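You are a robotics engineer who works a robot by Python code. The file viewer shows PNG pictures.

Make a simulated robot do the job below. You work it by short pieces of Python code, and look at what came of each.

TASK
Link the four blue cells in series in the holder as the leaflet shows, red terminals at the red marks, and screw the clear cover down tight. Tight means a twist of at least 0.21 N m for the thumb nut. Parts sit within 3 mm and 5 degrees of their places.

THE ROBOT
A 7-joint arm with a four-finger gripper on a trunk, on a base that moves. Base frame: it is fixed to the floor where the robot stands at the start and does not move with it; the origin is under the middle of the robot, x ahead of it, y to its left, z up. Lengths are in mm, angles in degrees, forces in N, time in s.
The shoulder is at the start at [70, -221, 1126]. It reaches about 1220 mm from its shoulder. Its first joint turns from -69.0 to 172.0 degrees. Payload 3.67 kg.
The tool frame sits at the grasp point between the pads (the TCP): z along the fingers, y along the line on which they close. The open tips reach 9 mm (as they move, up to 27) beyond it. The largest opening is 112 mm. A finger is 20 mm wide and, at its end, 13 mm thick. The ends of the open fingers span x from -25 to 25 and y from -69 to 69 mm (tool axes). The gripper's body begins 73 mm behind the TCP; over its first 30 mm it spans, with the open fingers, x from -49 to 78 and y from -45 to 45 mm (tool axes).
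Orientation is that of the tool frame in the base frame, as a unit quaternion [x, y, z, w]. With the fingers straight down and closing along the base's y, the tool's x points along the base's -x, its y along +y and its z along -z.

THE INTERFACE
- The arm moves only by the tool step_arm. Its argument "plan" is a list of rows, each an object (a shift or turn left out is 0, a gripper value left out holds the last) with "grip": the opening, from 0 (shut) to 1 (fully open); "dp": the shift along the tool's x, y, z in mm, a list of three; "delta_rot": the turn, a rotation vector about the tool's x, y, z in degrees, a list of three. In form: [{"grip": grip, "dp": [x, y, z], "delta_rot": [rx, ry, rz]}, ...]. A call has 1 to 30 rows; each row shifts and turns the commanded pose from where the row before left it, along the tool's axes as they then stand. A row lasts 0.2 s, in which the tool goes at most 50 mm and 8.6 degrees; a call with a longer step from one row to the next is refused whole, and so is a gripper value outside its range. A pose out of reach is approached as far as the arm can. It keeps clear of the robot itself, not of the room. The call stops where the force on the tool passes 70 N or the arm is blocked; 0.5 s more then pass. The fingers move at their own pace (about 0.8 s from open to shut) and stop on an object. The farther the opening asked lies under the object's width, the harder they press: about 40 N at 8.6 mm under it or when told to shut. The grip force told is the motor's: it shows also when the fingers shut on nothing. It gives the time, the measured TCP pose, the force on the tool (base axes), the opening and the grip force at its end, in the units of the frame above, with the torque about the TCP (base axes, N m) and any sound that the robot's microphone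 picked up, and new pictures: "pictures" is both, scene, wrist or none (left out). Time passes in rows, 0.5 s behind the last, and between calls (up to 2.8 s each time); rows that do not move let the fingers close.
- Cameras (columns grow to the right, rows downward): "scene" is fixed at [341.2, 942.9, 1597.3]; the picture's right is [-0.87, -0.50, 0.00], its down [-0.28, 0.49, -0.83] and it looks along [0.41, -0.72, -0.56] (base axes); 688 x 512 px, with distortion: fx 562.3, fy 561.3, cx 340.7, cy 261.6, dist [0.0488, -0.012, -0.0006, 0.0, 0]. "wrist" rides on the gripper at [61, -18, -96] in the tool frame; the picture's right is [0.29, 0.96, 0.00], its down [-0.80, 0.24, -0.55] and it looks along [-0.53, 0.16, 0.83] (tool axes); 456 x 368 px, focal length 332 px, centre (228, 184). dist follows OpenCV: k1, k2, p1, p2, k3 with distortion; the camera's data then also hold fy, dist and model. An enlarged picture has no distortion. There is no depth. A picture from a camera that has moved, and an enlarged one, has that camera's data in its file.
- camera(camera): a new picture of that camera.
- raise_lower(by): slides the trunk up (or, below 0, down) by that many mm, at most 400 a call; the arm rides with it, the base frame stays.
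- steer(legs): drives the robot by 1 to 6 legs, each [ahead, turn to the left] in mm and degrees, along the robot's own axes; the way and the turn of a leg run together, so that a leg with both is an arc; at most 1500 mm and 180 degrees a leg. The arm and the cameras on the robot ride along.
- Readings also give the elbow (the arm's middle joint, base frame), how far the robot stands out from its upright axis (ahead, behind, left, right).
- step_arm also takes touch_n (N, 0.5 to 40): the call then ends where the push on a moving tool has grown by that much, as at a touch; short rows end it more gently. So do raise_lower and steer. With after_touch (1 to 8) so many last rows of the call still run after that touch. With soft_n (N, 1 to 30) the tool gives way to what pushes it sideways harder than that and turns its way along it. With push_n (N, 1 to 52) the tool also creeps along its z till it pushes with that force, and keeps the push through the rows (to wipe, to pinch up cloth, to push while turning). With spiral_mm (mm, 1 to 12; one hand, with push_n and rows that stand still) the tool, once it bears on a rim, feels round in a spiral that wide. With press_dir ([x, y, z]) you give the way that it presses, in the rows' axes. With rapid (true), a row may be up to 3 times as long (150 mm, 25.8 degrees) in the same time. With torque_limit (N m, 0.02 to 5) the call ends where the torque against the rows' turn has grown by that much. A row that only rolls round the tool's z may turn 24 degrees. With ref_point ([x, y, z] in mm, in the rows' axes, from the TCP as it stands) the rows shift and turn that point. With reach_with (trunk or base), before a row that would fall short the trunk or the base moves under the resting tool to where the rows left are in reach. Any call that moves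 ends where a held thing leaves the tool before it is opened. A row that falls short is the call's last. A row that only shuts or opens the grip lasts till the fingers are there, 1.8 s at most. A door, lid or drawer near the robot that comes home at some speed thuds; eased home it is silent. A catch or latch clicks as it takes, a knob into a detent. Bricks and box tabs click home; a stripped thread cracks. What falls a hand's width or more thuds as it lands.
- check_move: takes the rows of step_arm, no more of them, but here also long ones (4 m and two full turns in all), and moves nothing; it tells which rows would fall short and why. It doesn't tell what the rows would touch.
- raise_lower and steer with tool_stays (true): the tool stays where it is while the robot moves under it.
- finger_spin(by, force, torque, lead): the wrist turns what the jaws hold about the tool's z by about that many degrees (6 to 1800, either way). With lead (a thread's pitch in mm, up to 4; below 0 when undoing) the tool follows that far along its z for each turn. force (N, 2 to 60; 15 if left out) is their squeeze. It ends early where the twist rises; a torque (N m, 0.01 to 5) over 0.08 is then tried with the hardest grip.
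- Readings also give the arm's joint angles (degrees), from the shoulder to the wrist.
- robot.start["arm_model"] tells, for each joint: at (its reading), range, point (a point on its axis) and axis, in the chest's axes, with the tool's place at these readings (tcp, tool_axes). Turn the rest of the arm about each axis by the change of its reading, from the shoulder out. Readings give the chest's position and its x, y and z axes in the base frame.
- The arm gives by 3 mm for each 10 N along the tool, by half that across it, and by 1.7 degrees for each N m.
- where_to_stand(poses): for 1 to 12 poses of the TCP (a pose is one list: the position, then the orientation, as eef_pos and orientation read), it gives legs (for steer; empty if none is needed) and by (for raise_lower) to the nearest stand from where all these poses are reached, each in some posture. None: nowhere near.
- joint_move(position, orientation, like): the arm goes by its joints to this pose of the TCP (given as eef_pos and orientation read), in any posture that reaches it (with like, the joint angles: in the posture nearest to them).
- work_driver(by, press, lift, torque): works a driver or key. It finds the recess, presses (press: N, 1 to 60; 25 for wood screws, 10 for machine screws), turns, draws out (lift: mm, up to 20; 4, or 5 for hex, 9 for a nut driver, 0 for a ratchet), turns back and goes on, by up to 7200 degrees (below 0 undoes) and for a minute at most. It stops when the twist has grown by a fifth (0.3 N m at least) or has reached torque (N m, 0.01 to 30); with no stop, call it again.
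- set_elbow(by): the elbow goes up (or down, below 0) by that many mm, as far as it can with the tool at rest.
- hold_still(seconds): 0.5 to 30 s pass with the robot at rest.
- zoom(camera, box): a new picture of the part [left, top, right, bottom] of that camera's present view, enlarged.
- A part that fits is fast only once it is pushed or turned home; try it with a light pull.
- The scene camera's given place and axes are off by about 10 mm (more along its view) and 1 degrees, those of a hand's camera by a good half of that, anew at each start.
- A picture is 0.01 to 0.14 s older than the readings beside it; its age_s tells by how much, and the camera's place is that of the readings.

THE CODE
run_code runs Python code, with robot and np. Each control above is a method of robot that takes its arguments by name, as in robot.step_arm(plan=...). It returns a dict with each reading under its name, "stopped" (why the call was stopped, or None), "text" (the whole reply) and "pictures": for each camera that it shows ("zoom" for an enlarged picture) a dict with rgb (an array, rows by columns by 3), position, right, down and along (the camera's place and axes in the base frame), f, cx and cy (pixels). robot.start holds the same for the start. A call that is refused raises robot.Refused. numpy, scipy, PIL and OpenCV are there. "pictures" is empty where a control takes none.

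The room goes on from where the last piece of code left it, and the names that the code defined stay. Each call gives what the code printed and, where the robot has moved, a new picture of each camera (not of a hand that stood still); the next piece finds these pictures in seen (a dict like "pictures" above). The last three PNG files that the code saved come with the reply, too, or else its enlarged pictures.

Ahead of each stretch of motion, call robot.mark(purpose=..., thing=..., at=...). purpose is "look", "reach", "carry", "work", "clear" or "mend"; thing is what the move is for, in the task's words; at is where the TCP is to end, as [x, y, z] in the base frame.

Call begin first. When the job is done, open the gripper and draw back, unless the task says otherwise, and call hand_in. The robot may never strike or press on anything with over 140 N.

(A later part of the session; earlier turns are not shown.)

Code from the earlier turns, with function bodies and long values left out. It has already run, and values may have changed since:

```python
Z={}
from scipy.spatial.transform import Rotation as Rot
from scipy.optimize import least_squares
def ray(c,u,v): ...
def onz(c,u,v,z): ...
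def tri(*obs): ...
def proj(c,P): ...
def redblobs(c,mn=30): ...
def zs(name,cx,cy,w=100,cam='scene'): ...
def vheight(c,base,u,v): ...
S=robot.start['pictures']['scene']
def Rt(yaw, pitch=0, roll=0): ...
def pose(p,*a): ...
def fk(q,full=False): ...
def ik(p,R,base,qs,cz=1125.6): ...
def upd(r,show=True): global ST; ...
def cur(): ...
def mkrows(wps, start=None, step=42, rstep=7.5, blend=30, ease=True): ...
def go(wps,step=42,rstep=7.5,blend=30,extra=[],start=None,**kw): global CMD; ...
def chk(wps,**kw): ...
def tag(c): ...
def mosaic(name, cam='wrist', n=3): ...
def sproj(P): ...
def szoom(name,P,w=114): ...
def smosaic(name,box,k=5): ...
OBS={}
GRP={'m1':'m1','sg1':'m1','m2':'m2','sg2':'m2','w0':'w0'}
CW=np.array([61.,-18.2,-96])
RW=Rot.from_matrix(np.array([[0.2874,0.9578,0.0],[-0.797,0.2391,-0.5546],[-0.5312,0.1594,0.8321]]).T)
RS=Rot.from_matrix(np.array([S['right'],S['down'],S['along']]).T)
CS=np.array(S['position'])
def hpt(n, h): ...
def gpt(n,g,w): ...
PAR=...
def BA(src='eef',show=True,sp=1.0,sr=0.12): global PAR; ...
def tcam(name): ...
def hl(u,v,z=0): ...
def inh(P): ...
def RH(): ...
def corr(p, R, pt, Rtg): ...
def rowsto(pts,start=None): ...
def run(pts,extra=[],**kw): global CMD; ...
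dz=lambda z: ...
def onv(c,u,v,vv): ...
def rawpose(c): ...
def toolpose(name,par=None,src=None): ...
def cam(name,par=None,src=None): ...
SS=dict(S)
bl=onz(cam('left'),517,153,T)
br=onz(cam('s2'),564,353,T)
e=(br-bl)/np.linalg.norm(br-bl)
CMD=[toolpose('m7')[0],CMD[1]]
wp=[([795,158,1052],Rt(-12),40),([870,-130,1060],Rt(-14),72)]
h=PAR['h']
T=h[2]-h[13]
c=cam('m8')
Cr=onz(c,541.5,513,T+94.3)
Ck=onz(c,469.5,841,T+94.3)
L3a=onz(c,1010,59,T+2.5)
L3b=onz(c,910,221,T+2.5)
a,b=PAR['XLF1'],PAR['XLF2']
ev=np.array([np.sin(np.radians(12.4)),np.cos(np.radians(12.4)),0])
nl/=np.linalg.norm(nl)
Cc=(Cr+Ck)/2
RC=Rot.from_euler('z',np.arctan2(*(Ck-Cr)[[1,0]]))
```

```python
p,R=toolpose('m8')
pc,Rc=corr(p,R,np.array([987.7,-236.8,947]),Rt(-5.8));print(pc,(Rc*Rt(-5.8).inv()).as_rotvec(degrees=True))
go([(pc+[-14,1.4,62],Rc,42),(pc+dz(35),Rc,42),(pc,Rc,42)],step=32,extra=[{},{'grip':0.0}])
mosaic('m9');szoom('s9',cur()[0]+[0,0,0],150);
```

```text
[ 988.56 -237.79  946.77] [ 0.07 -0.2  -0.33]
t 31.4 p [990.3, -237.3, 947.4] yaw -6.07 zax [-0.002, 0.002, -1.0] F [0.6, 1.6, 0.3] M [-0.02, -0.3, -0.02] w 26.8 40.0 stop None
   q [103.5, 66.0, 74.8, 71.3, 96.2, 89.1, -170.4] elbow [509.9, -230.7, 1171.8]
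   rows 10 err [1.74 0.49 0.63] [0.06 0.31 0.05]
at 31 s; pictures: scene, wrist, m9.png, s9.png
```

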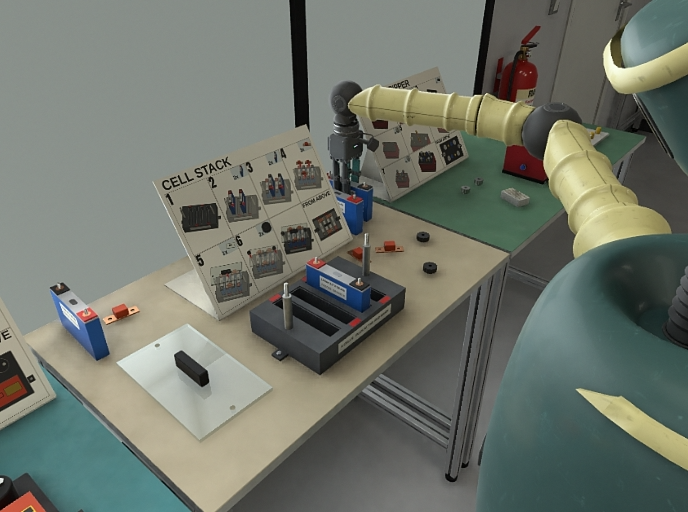

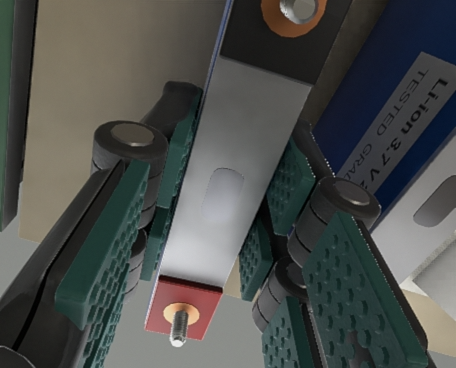

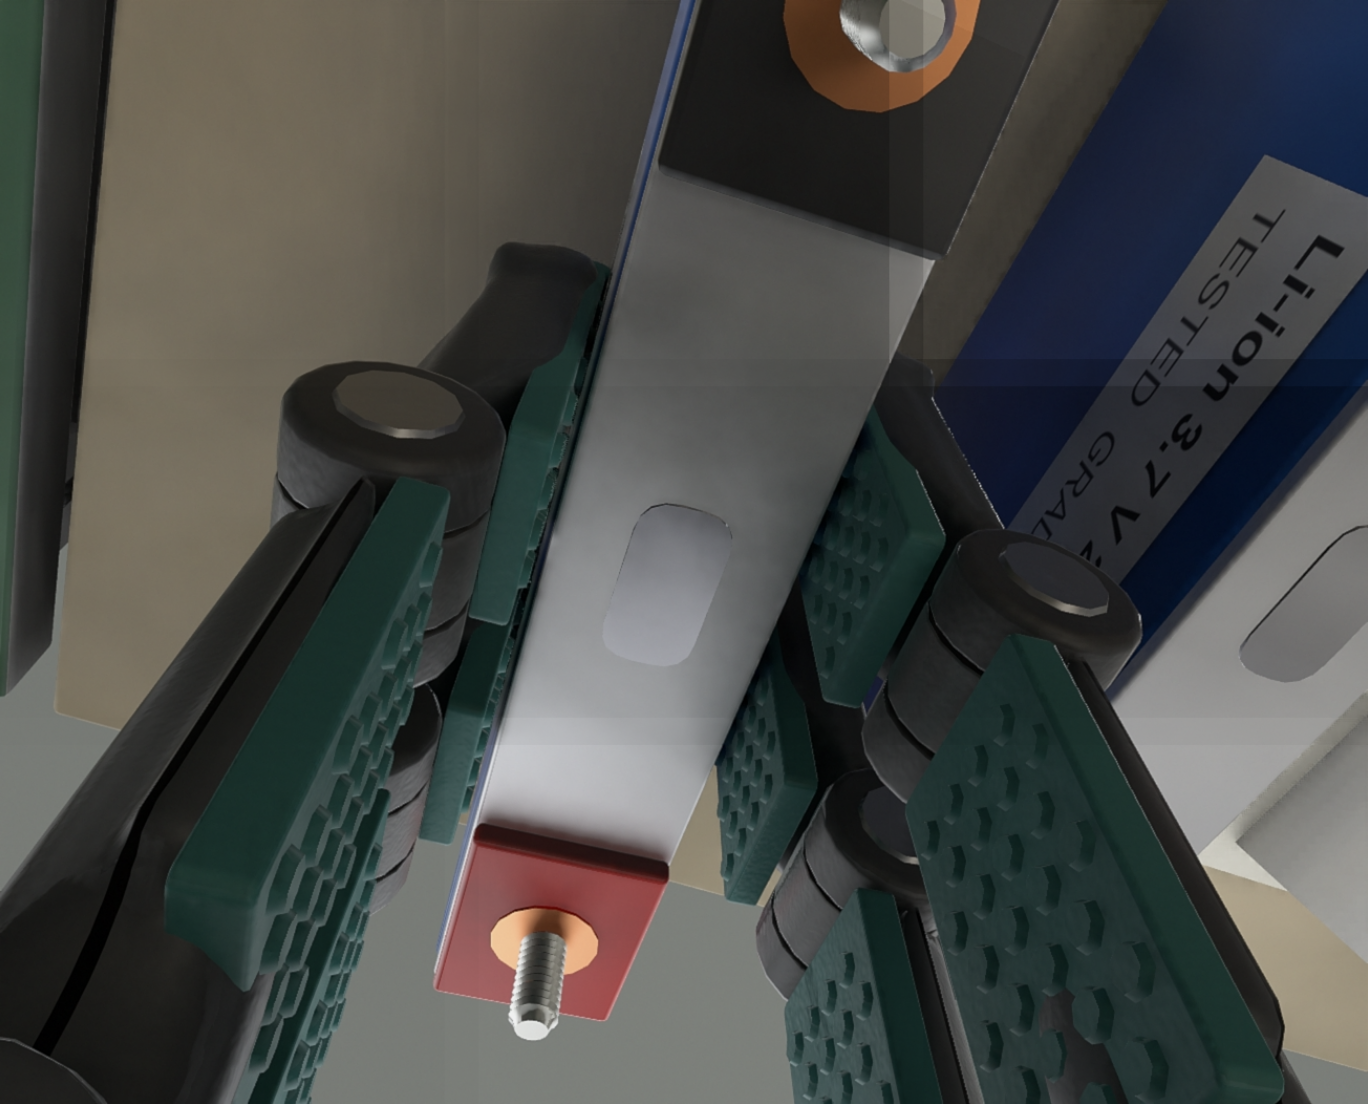

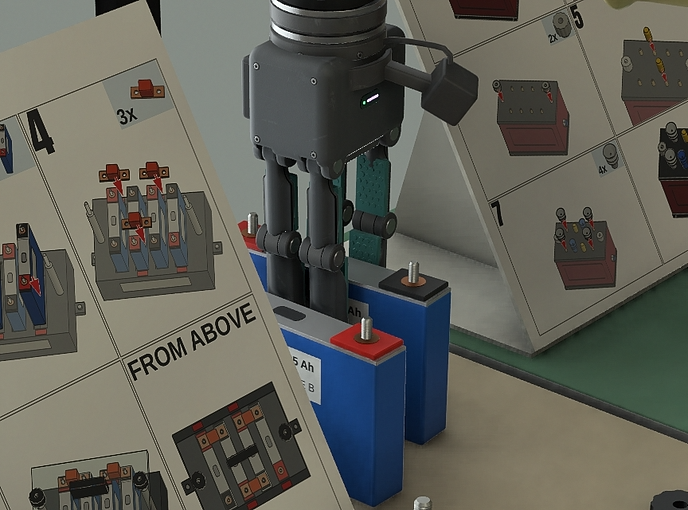

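```python
def inhand(name,obs,pitch0=0):
    # obs: [(x along cell toward tool +x, height over cell top),uv]; gives top centre in tool frame, pitch, yaw
    c=tcam(name)
    def f(x):
        Rr=Rot.from_euler('yz',x[3:5],degrees=True)
        return np.r_[np.concatenate([proj(c,x[:3]+Rr.apply([a[0],0,-a[1]]))-uv for a,uv in obs]),(x[3]-pitch0)/.3]
    s=least_squares(f,[0,0,0,pitch0,0]);print('inhand',s.x,s.fun.round(1));return s.x
inhand('m5',[((56.05,15.5),(882,67)),((-56.05,15.5),(533,1020)),((-56.05,3.5),(544.5,935)),((56.05,3.5),(857,47))])
ih=inhand('m9',[((56.05,15.5),(912,22)),((-56.05,15.5),(532,1029)),((-56.05,3.5),(544.5,942))])
h=PAR['h'];tgt=hl(ih[0],1.5*h[4],91+ih[2]+10)
wp=[([989,-237.8,992],CMD[1],0),([850,-185,1125],Rt(-10),0),(tgt+[-5,-35,112],Rt(h[3]-.3),0),(tgt+dz(45),Rt(h[3]-.3),0),(tgt,Rt(h[3]-.3),0)]
chk(wp)
robot.mark(purpose='carry',thing='blue cell to slot 1 of the holder',at=[float(x) for x in tgt-dz(53)])
go(wp,extra=[{},{}]);mosaic('m10');smosaic('s10',[230,170,420,380]);
```

```text
inhand [ 0.03 -0.09  0.44  0.01 -0.15] [ 0.2  0.2 -0.2 -0.8  0.2  0.9 -0.2 -0.3  0. ]
inhand [ 3.11 -0.18 -2.73  0.01  0.08] [ 0.  -0.   0.1 -0.1 -0.1  0.1  0. ]
every row is in reach
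t 36.0 p [815.4, 247.4, 1009.6] yaw -11.93 zax [-0.002, 0.0, -1.0] F [0.2, 0.2, -6.7] M [0.0, -0.02, -0.02] w 26.3 39.1 stop None
   q [110.6, 54.4, 78.7, 122.2, 103.1, 88.6, -102.6] elbow [584.8, -175.9, 1236.0]
   rows 22 err [ 0.13 -1.32  0.09] [0.01 0.11 0.13]
at 36 s; pictures: scene, wrist, m10.png, s10.png
```

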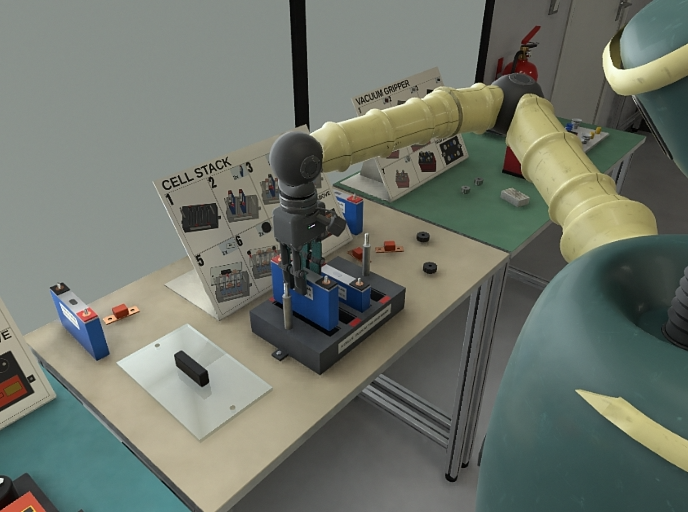

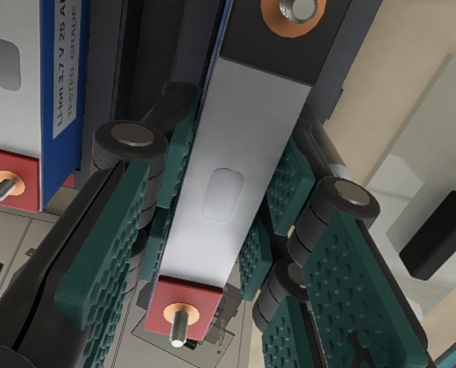

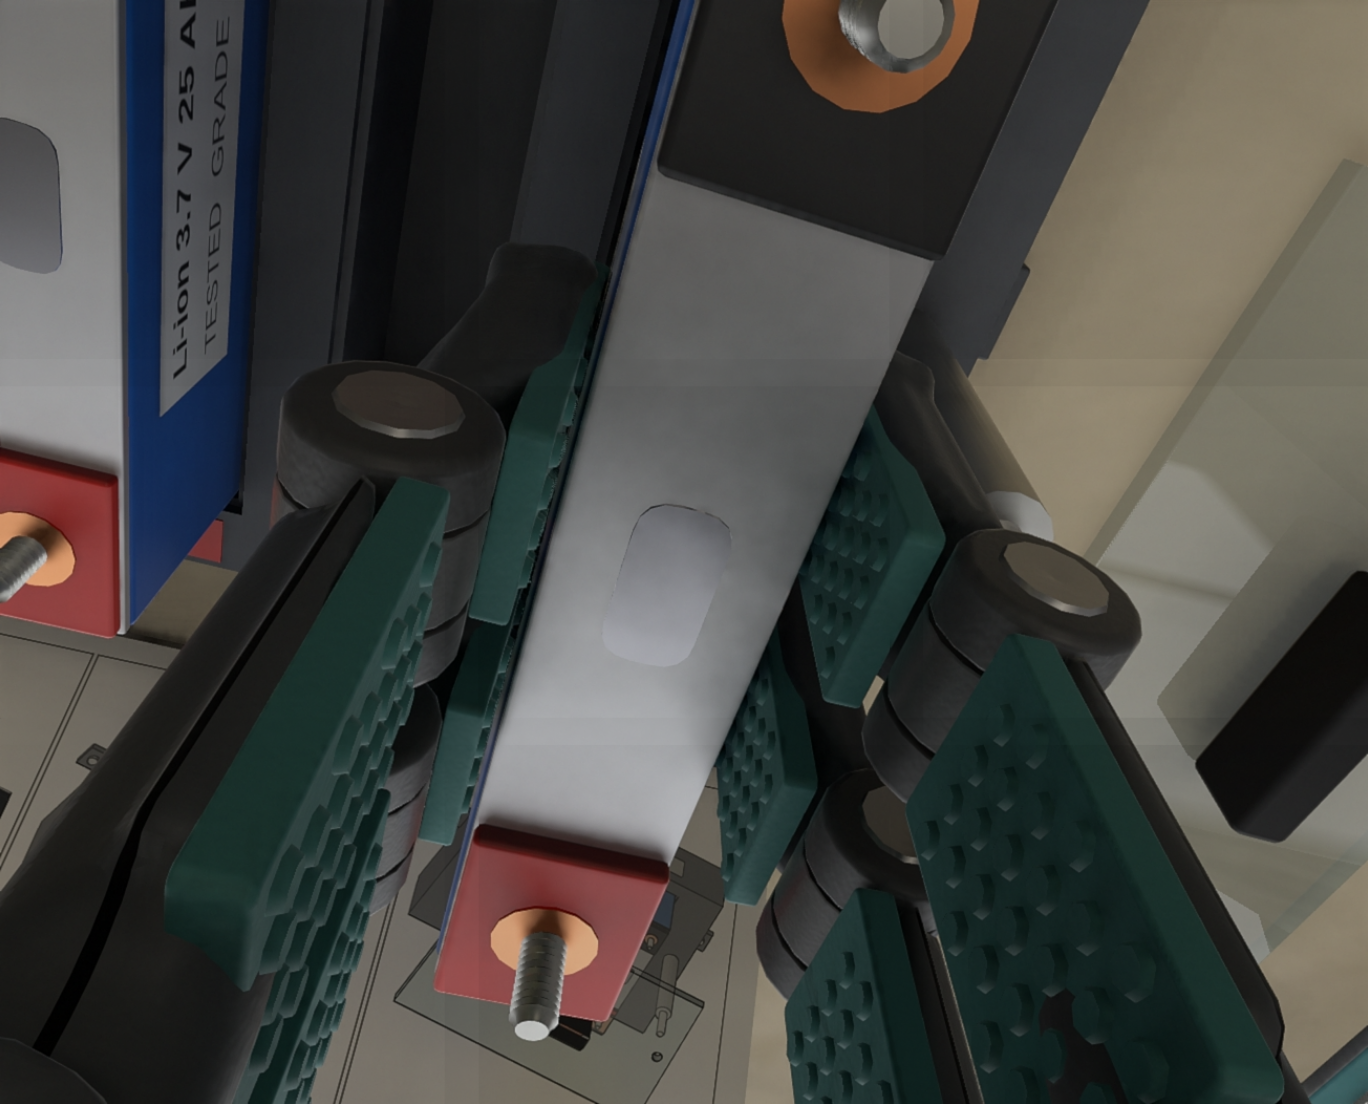

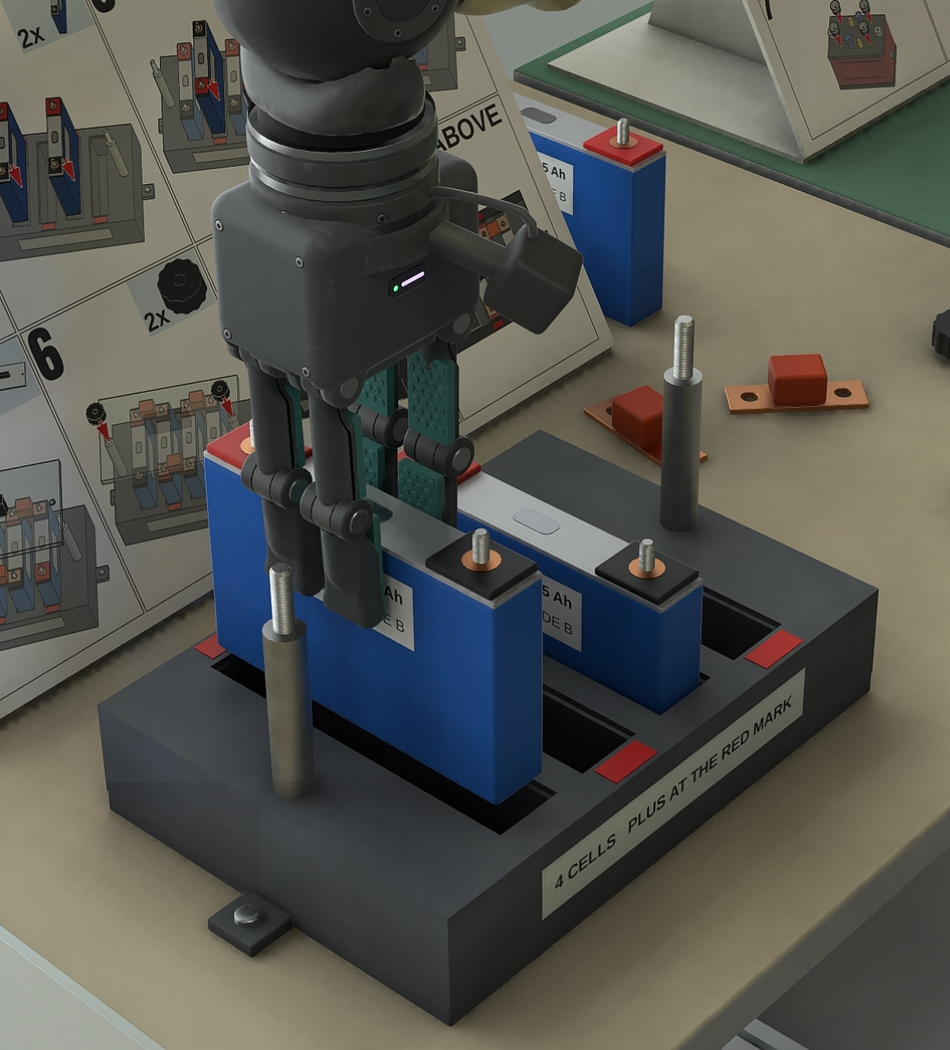

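```python
def loc(wn,sn=None,wp={},wl=[],sp={},wx=[],sx=[]):
    # wp: named holder points, wl: (axis,value,z,uv) lines, wx: (world point,uv), sp: named gripper points, sx: (tool point,uv)
    p0,R0=rawpose(Z[wn]);ct=tcam(wn);cs=cam(sn) if sn else None;w=Z[wn]['w']
    def f(x):
        p=p0+x[:3];R=Rot.from_rotvec(x[3:],degrees=True)*R0;res=[x/[.6,.6,.6,.07,.07,.07]]
        for X,uv in [(hpt(n,PAR['h']),uv) for n,uv in wp.items()]+list(wx): res.append((proj(ct,R.inv().apply(X-p))-uv)/1.5)
        for ax,val,z,uv in wl:
            o,d=ray(ct,*uv);o=inh(p+R.apply(o));d=RH().inv().apply(R.apply(d));X=o+d*(z-o[2])/d[2];res.append([(X[ax]-val)/.35])
        for X,uv in [(gpt(n,PAR['g'],w),uv) for n,uv in sp.items()]+list(sx): res.append((proj(cs,p+R.apply(X))-uv)/1.5)
        return np.concatenate(res)
    s=least_squares(f,np.zeros(6),loss='soft_l1',f_scale=2);print('loc',s.x,'res',s.fun[6:].round(1))
    return p0+s.x[:3],Rot.from_rotvec(s.x[3:],degrees=True)*R0
def cellpt(ih,x,hh): return ih[:3]+Rot.from_euler('yz',ih[3:5],degrees=True).apply([x,0,-hh])
p,R=loc('m10','s10',wl=[(1,h[12],0,(1150,0)),(1,h[12],0,(1028,252)),(1,7.5,0,(364,0)),(1,7.5,0,(329,360))],
  sp={'g.led':(396,288.5),'g.p+':(348,391),'g.p-':(463.5,323),'g.k+':(359,522),'g.k-':(462,459)},sx=[(cellpt(ih,56.05,15.5),(481,532))])
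print([inh(p+R.apply(cellpt(ih,x,-91))) for x in (74,0,-74)],1.5*h[4])
zb=(p+R.apply(cellpt(ih,0,-91)))[2];print([inh(onz(cam('s10'),*uv,zb)) for uv in [(497,806),(543,772)]])
```

```text
loc [ 0.24  0.09  0.09  0.02 -0.01 -0.  ] res [ 0.6  0.3 -2.3  0.1 -0.2  0.5  0.6 -1.  -1.3  1.5  0.6  0.1 -0.1  0.3  0.1  0.2]
[array([-73.7 ,  69.57,  10.41]), array([ 0.3 , 69.28, 10.2 ]), array([74.3 , 69.  ,  9.98])] 69.23821883239447
[array([-72.72,  82.41,  10.2 ]), array([-72.76,  56.98,  10.2 ])]
at 36 s; pictures: none, as the robot has not moved
```

```python
pc,Rc=corr(p,R,hl(ih[0],1.5*h[4]+.15,inh(p)[2]),Rt(h[3]+.05));print(pc-CMD[0],(Rc*CMD[1].inv()).as_rotvec(degrees=True))
run([(pc-dz(z),Rc,0) for z in [4,8,12,16,21,26,31,36,41,45,49,52,54,55.5,57,58.5,60,61.5]],touch_n=11)
szoom('s11',hl(0,69,50),130);
```

```text
[-0.57 -0.01  0.  ] [ 0.01 -0.16  0.19]
t 39.6 p [815.4, 247.8, 957.3] yaw -11.93 zax [-0.002, 0.0, -1.0] F [1.1, 1.3, -6.2] M [-0.06, 0.01, 0.06] w 26.3 40.3 stop stopped in row 16: the force on the tool changed by as much as was asked; the commanded pose now lies on the row's line, as far along as the tool got
   q [106.9, 54.8, 76.8, 123.4, 98.6, 85.4, -102.1] elbow [589.9, -176.3, 1212.3]
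   err [ 0.7  -0.91  9.29] [ 0.01  0.27 -0.06] inh [ 3.43 68.36 46.06]
 ["stopped in row 16: the force on the tool changed by as much as was asked; the commanded pose now lies on the row's line, as far along as the tool got"]
at 40 s; pictures: scene, wrist, s11.png
```

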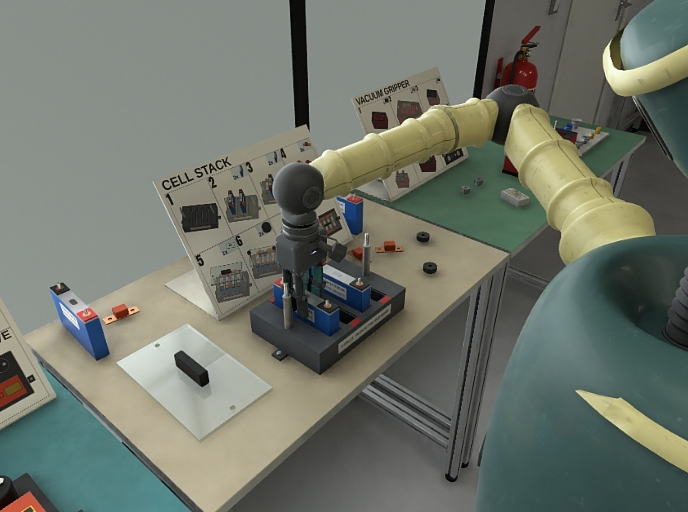

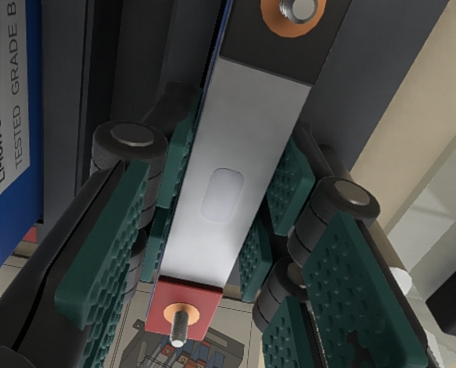

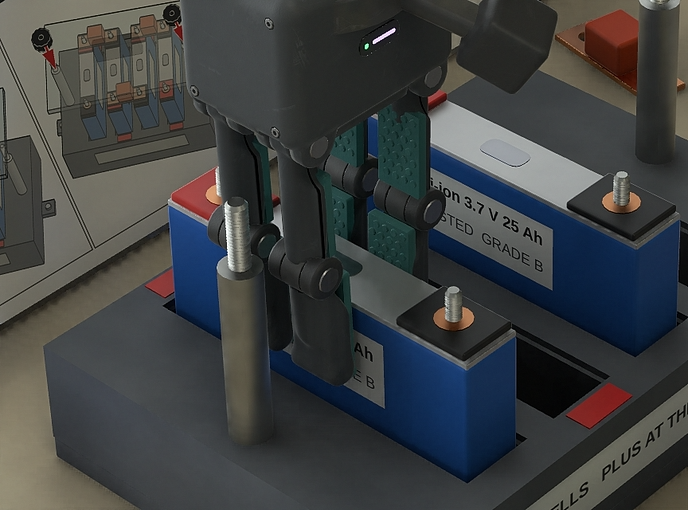

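```python
c=cam('s11');print(onv(c,453,290,1.5*h[4]),onv(c,621,174,-.5*h[4]))
p0,R0=cur()
robot.mark(purpose='clear',thing='blue cell in slot 1',at=[float(x) for x in p0+dz(45)])
run([(p0-dz(1.5),R0,None),(p0-dz(1.5),R0,31.5),(p0+dz(12),R0,31.5),(p0+dz(45),R0,31.5)])
robot.mark(purpose='reach',thing='blue cell (far left)',at=[1182.3,462.2,949])
wp=[(p0+dz(100),R0,40),([1050,450,1045],Rt(-16),56),([1155,469.8,1003],Rt(-16),56)]
chk(wp+[([1182.3,462.2,949],Rt(-16)),([1182.3,462.2,1080],Rt(-16))])
go(wp,blend=25);mosaic('m12');szoom('s12',cur()[0]+[0,0,-10],170);
```

```text
[-56.62  69.24  65.21] [-55.17 -23.08  63.82]
t 41.0 p [816.1, 249.4, 1001.8] yaw -11.93 zax [-0.002, 0.0, -1.0] F [0.1, -0.2, -0.2] M [0.0, 0.03, -0.02] w 31.2 0.0 stop None
   q [110.3, 54.5, 78.2, 122.5, 102.5, 87.9, -102.6] elbow [585.0, -173.5, 1232.1]
   err [ 0.7  1.6 -0.5] [0. 0. 0.] inh [ 3.79 70.07 90.56]
every row is in reach
t 44.0 p [1152.3, 472.1, 1004.0] yaw -15.51 zax [-0.006, 0.003, -1.0] F [0.3, -0.4, 0.8] M [-0.01, -0.01, 0.01] w 56.2 0.0 stop None
   q [101.8, 10.9, 79.2, 57.4, 104.6, 89.2, -120.1] elbow [785.9, 163.6, 1226.4]
   rows 13 err [-2.7  2.3  1. ] [0.16 0.32 0.49]
at 44 s; pictures: scene, wrist, m12.png, s12.png
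```

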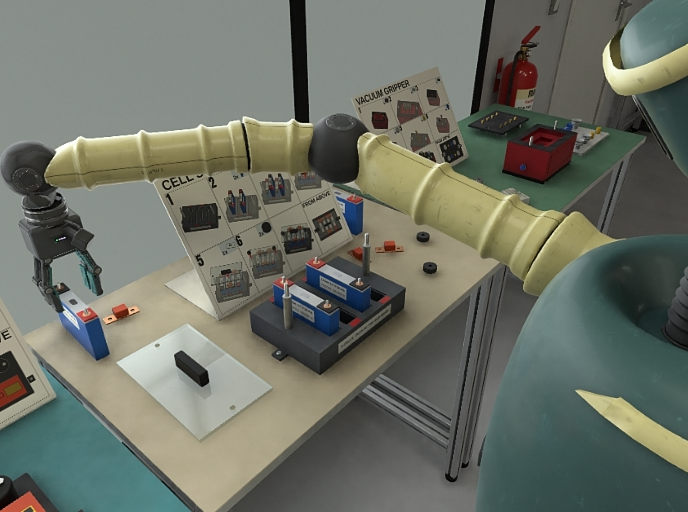

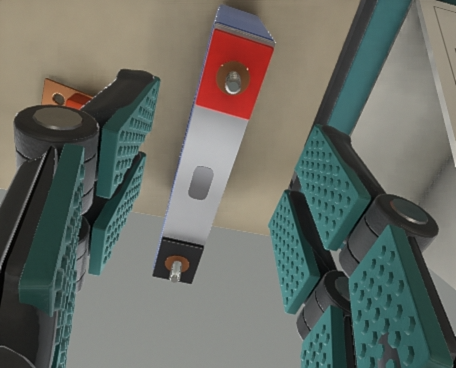

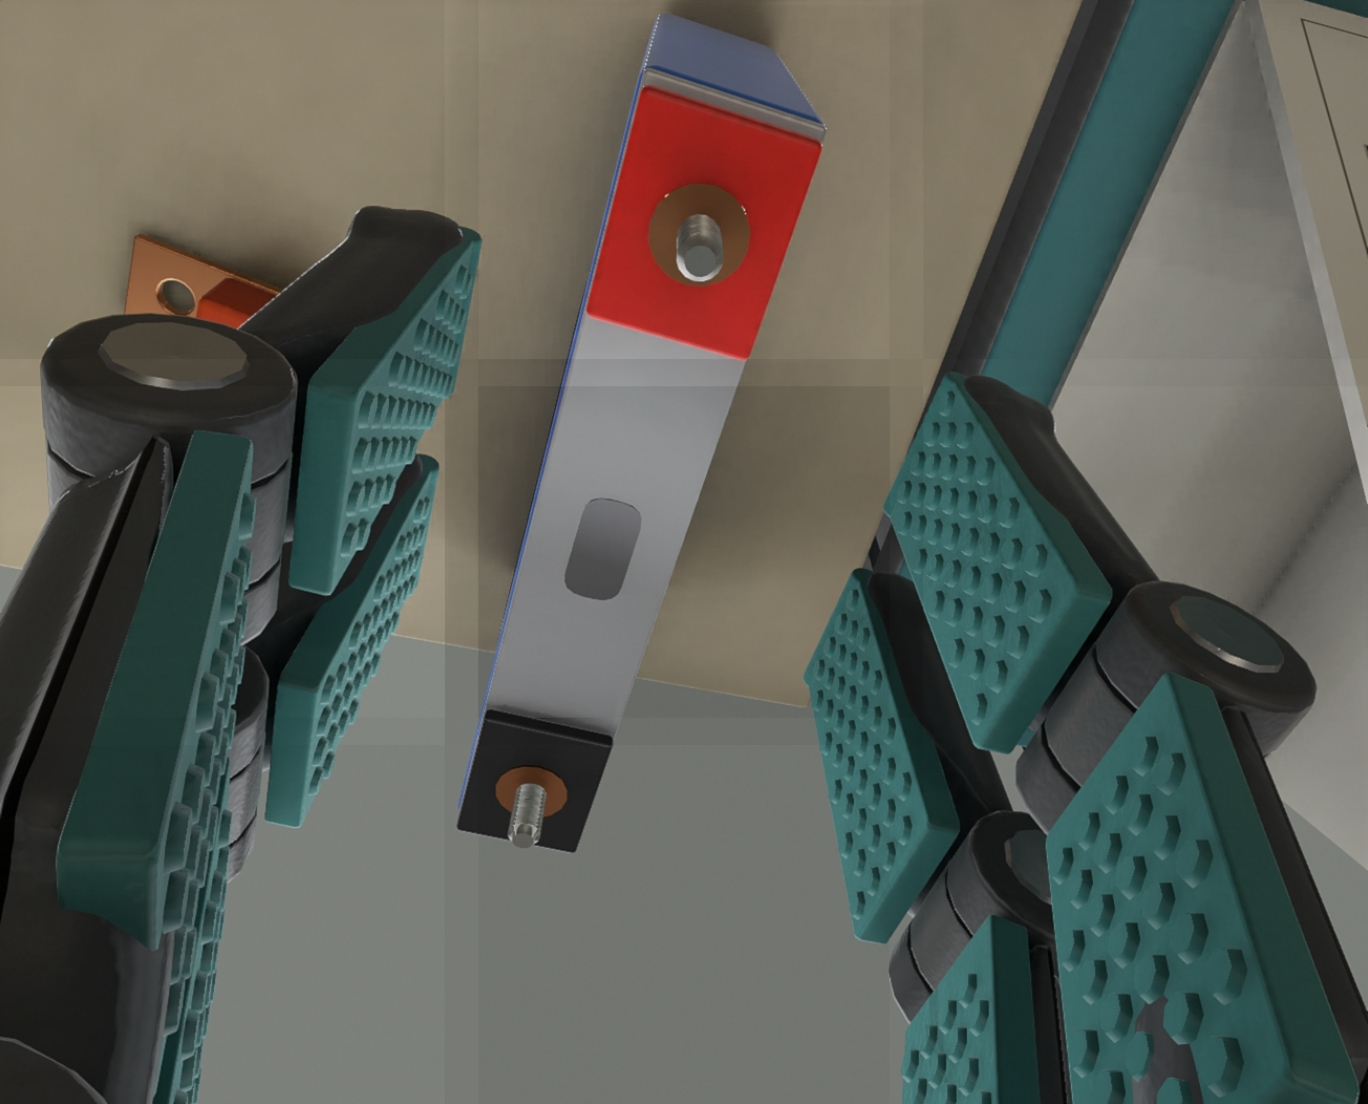

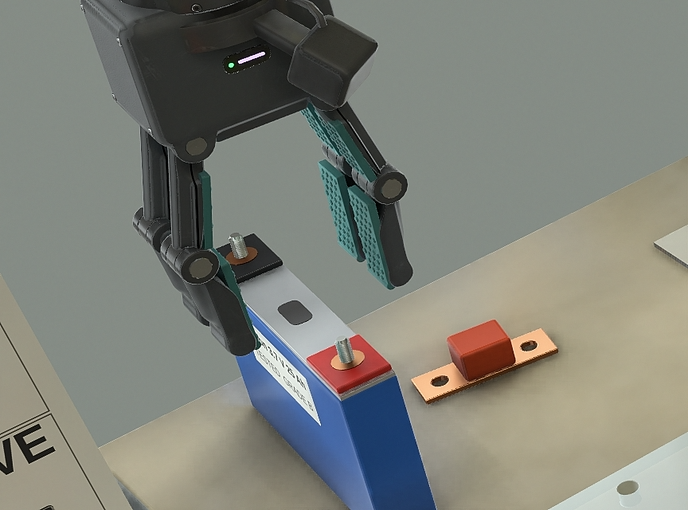

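```python
OBS['m12']=dict(Arw=(699,235),Art=(700,261),Akw=(531,791.5),Akt=(523,840),Av=(602.5,551),L1b=(176,297))
OBS['cA']=dict(Arw=(310,217),Akw=(152,61),Av=(231.5,145.5),L1b=(581,195.5))
OBS['s12']={'g.led':(231,65.5),'g.p+':(197,146),'g.k+':(201,268),'g.k-':(391.5,188.5)}
GRP.update(m12='m12',s12='m12')
BA(sp=.6,sr=.07,show='AL')
h=PAR['h'];T=h[2]-h[13]
a,b=PAR['XArw'],PAR['XAkw'];yaw=np.degrees(np.arctan2(*(b-a)[[1,0]]));ca=(a+b)/2-dz(3.5);print(ca,yaw,np.linalg.norm(a-b))
p,R=toolpose('m12');pc,Rc=corr(p,R,ca+dz(0),Rt(yaw));print(pc)
if np.linalg.norm(ca-[1182.3,462.2,950])<6:
    go([(pc+dz(33),Rc,44),(pc,Rc,40)],step=25,extra=[{'grip':0.0}])
    mosaic('m13');smosaic('s13',[230,220,420,380]);
```

```text
cost 113.58401995998165
s2 rms 0.86 [('s4nR', [-0.2, -2.4])]
cC rms 0.42 []
m1 rms 1.16 []
m2 rms 0.97 []
w0 rms 0.71 []
sg1 rms 1.44 [('g.p-', [4.2, -0.4])]
sg2 rms 1.01 []
m3 rms 1.53 []
sg3 rms 0.77 []
m4 rms 0.78 []
sg4 rms 1.37 [('g.p+', [0.8, -3.8])]
m5 rms 0.85 []
s5 rms 1.49 [('g.k+', [4.4, 1.2])]
m6 rms 3.67 [('s1nR', [0.3, -5.8]), ('g.k+', [10.3, 2.6])]
s6 rms 1.06 []
m7 rms 0.30 []
s7 rms 0.86 []
m8 rms 0.27 []
s8 rms 0.63 []
m12 rms 0.10 []
cA rms 0.18 []
s12 rms 0.57 []
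S [ 4.32  7.49 -8.93 -0.55 -0.32 -0.74] +- [1.13 1.13 1.31 0.05 0.05 0.06]
W [-0.31  3.32  7.93  0.63  0.89  0.01] +- [0.25 0.15 0.81 0.05 0.06 0.06]
h [797.75 181.46 911.71 -11.77  46.07  76.04  15.55  84.35 113.99  99.39  72.19  91.64 129.86  51.94] +- [0.33 0.3  0.91 0.06 0.08 0.12]
g [  28.34    6.38 -107.03   25.9    28.05  -76.72   26.17   13.06   55.21   48.57    0.41] +- [0.57 0.36 0.9  0.38 0.17 0.86]
Tm1 [ 0.16 -0.58  0.36 -0.05  0.02 -0.05] +- [0.33 0.33 0.32 0.05 0.05 0.05]
Tm2 [ 0.21 -0.22 -0.1  -0.04  0.   -0.02] +- [0.29 0.34 0.31 0.05 0.05 0.05]
Tw0 [ 0.55  0.18  0.67  0.04 -0.12  0.  ] +- [0.63 0.52 0.65 0.07 0.07 0.06]
XL2a [ 824.35 -106.63  861.91] +- [0.47 0.55 0.99]
XL2b [ 786.34 -132.01  861.95] +- [0.65 0.86 1.14]
Tm3 [ 0.   -0.4   0.2  -0.   -0.   -0.02] +- [0.33 0.4  0.39 0.07 0.06 0.06]
Tm4 [ 0.29  0.1  -0.29 -0.02 -0.02  0.01] +- [0.38 0.43 0.44 0.07 0.06 0.07]
Tm5 [-1.13 -0.11 -0.21 -0.03  0.06  0.11] +- [0.31 0.31 0.3  0.06 0.07 0.07]
Tm6 [0.15 0.25 0.67 0.03 0.13 0.06] +- [0.29 0.29 0.3  0.06 0.07 0.05]
Tm7 [-0.41  0.08 -1.39 -0.    0.02 -0.02] +- [0.29 0.29 0.33 0.05 0.06 0.05]
Tm8 [-0.46  0.27 -0.44  0.05 -0.02 -0.02] +- [0.42 0.5  0.42 0.07 0.06 0.07]
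XLF1 [ 907.62 -106.94  870.61] +- [0.64 0.65 1.21]
XLF2 [ 972.3  -120.26  983.86] +- [0.8  0.63 1.11]
Tm12 [ 0.34  0.33  0.23  0.    0.01 -0.01] +- [0.58 0.55 0.49 0.06 0.07 0.07]
XArw [1127.24  476.86  953.8 ] +- [0.71 0.57 1.14]
XAkw [1234.56  447.07  954.4 ] +- [1.4  0.71 1.44]
XAv [1181.11  461.99  950.61] +- [0.95 0.61 1.27]
XL1b [1168.34  354.95  862.09] +- [0.95 0.85 1.41]
[1180.9   461.96  950.6 ] -15.513578816233682 111.37977779468396
[1183.31  459.02  948.81]
t 45.9 p [1181.7, 461.3, 949.4] yaw -15.63 zax [0.008, -0.003, -1.0] F [-2.4, 1.9, 1.1] M [-0.07, -0.08, -0.03] w 26.6 39.9 stop None
   q [98.2, 9.2, 77.8, 51.9, 102.7, 86.3, -123.9] elbow [795.4, 179.7, 1191.9]
   rows 5 err [-1.61  2.28  0.59] [-0.06 -0.16  0.3 ]
at 46 s; pictures: scene, wrist, m13.png, s13.png
```

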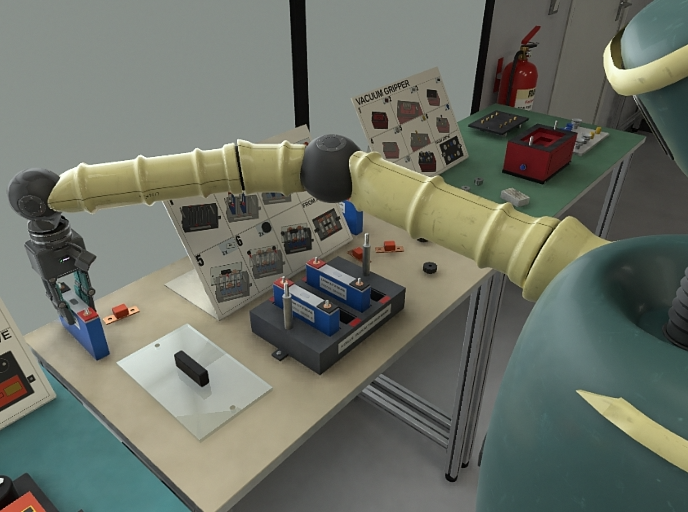

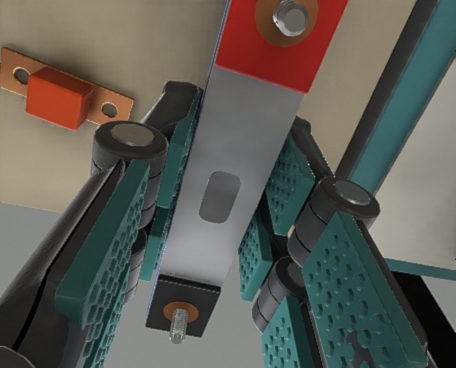

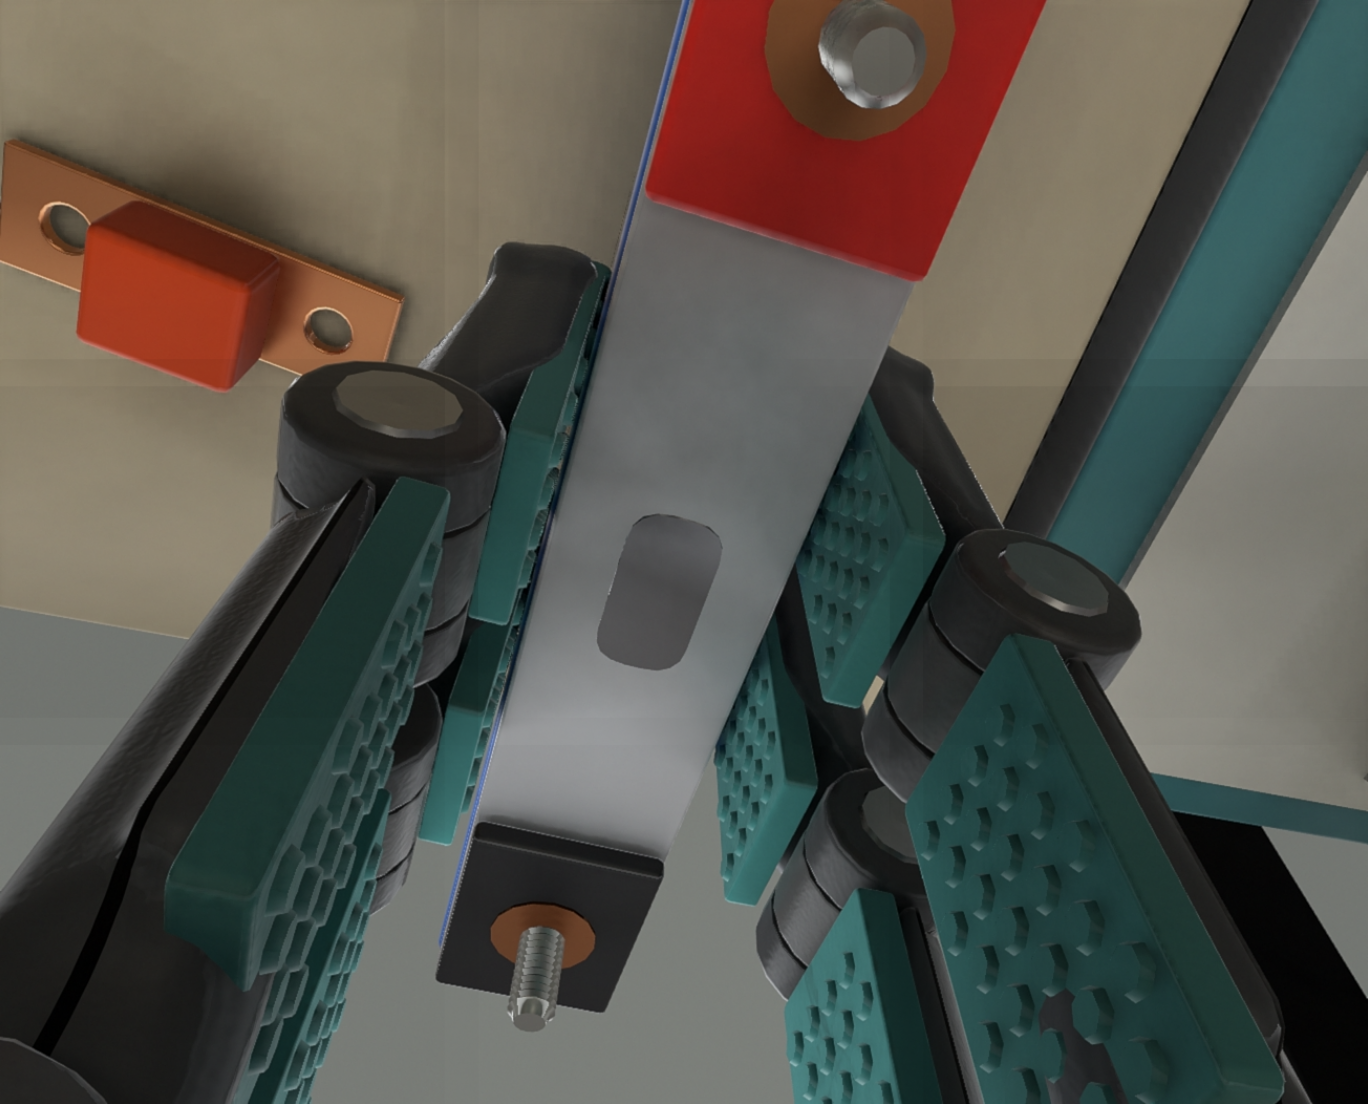

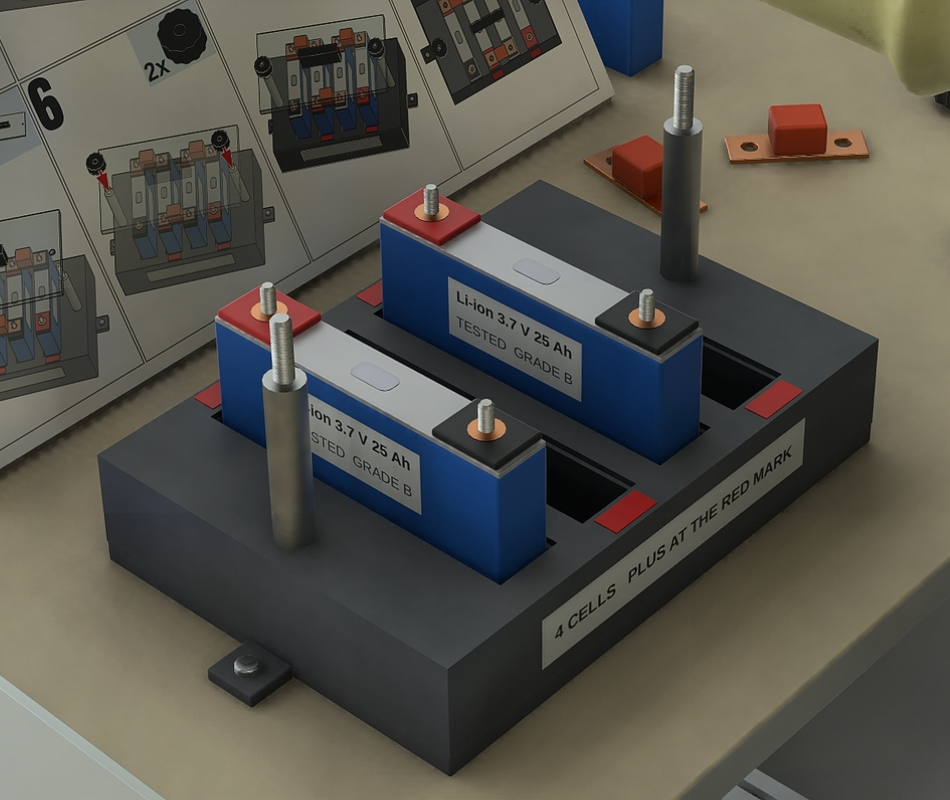

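```python
c=cam('s13');print([onv(c,*uv,1.5*h[4]) for uv in [(486,402.5),(267.5,285)]],[onv(c,*uv,-.5*h[4]) for uv in [(646.5,292),(431,187)]])
ih=inhand('m13',[((56,15.5),(884,60)),((-56,15.5),(530,1022)),((-56,3.5),(543,936)),((56,3.5),(860,42))],pitch0=0.3)
c=cam('m13');L1a=onz(c,328.5,330.5,T+2.5);L1b=onz(c,66,228,T+2.5);print('L1',L1a,L1b,np.linalg.norm(L1a-L1b))
print('plate',[onz(c,*uv,T+2.5) for uv in [(5,142),(403,300)]])
tgt=hl(ih[0],.5*h[4],91+ih[2]+10);Ry=Rt(h[3]-.3)
off=CMD[0]-rawpose(Z['m13'])[0];print(off);tgt=tgt+off*.5
wp=[(CMD[0]+dz(48),CMD[1],0),([1010,420,1122],Rt(-14),0),(tgt+[20,40,112],Ry,0),(tgt+dz(85),Ry,0),(tgt,Ry,0)]
chk(wp)
robot.mark(purpose='carry',thing='blue cell to slot 2 of the holder',at=[float(x) for x in tgt-dz(53)])
go(wp,extra=[{},{}]);mosaic('m14');smosaic('s14',[230,170,420,380]);
```

```text
[array([-56.33,  69.1 ,  64.36]), array([55.3 , 69.1 , 64.68])] [array([-55.29, -23.03,  63.26]), array([ 56.27, -23.03,  63.44])]
inhand [ 0.57 -0.32 -0.32  0.09 -0.04] [ 0.9  1.   0.4 -1.  -0.4  1.  -1.1 -1.2 -0.7]
L1 [1185.82  397.42  862.27] [1168.09  354.72  862.27] 46.23735145107585
plate [array([1154.07,  349.02,  862.27]), array([1179.73,  411.98,  862.27])]
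[ 1.71 -1.98 -1.51]
every row is in reach
t 49.8 p [805.3, 204.1, 1009.7] yaw -12.17 zax [0.0, 0.0, -1.0] F [-0.6, -0.5, -6.6] M [-0.03, -0.02, 0.0] w 26.6 39.6 stop None
   q [110.6, 59.9, 79.2, 123.7, 102.4, 90.3, -106.1] elbow [545.1, -202.7, 1221.8]
   rows 19 err [ 1.43  1.2  -1.94] [ 0.   0.  -0.1]
at 50 s; pictures: scene, wrist, m14.png, s14.png
```

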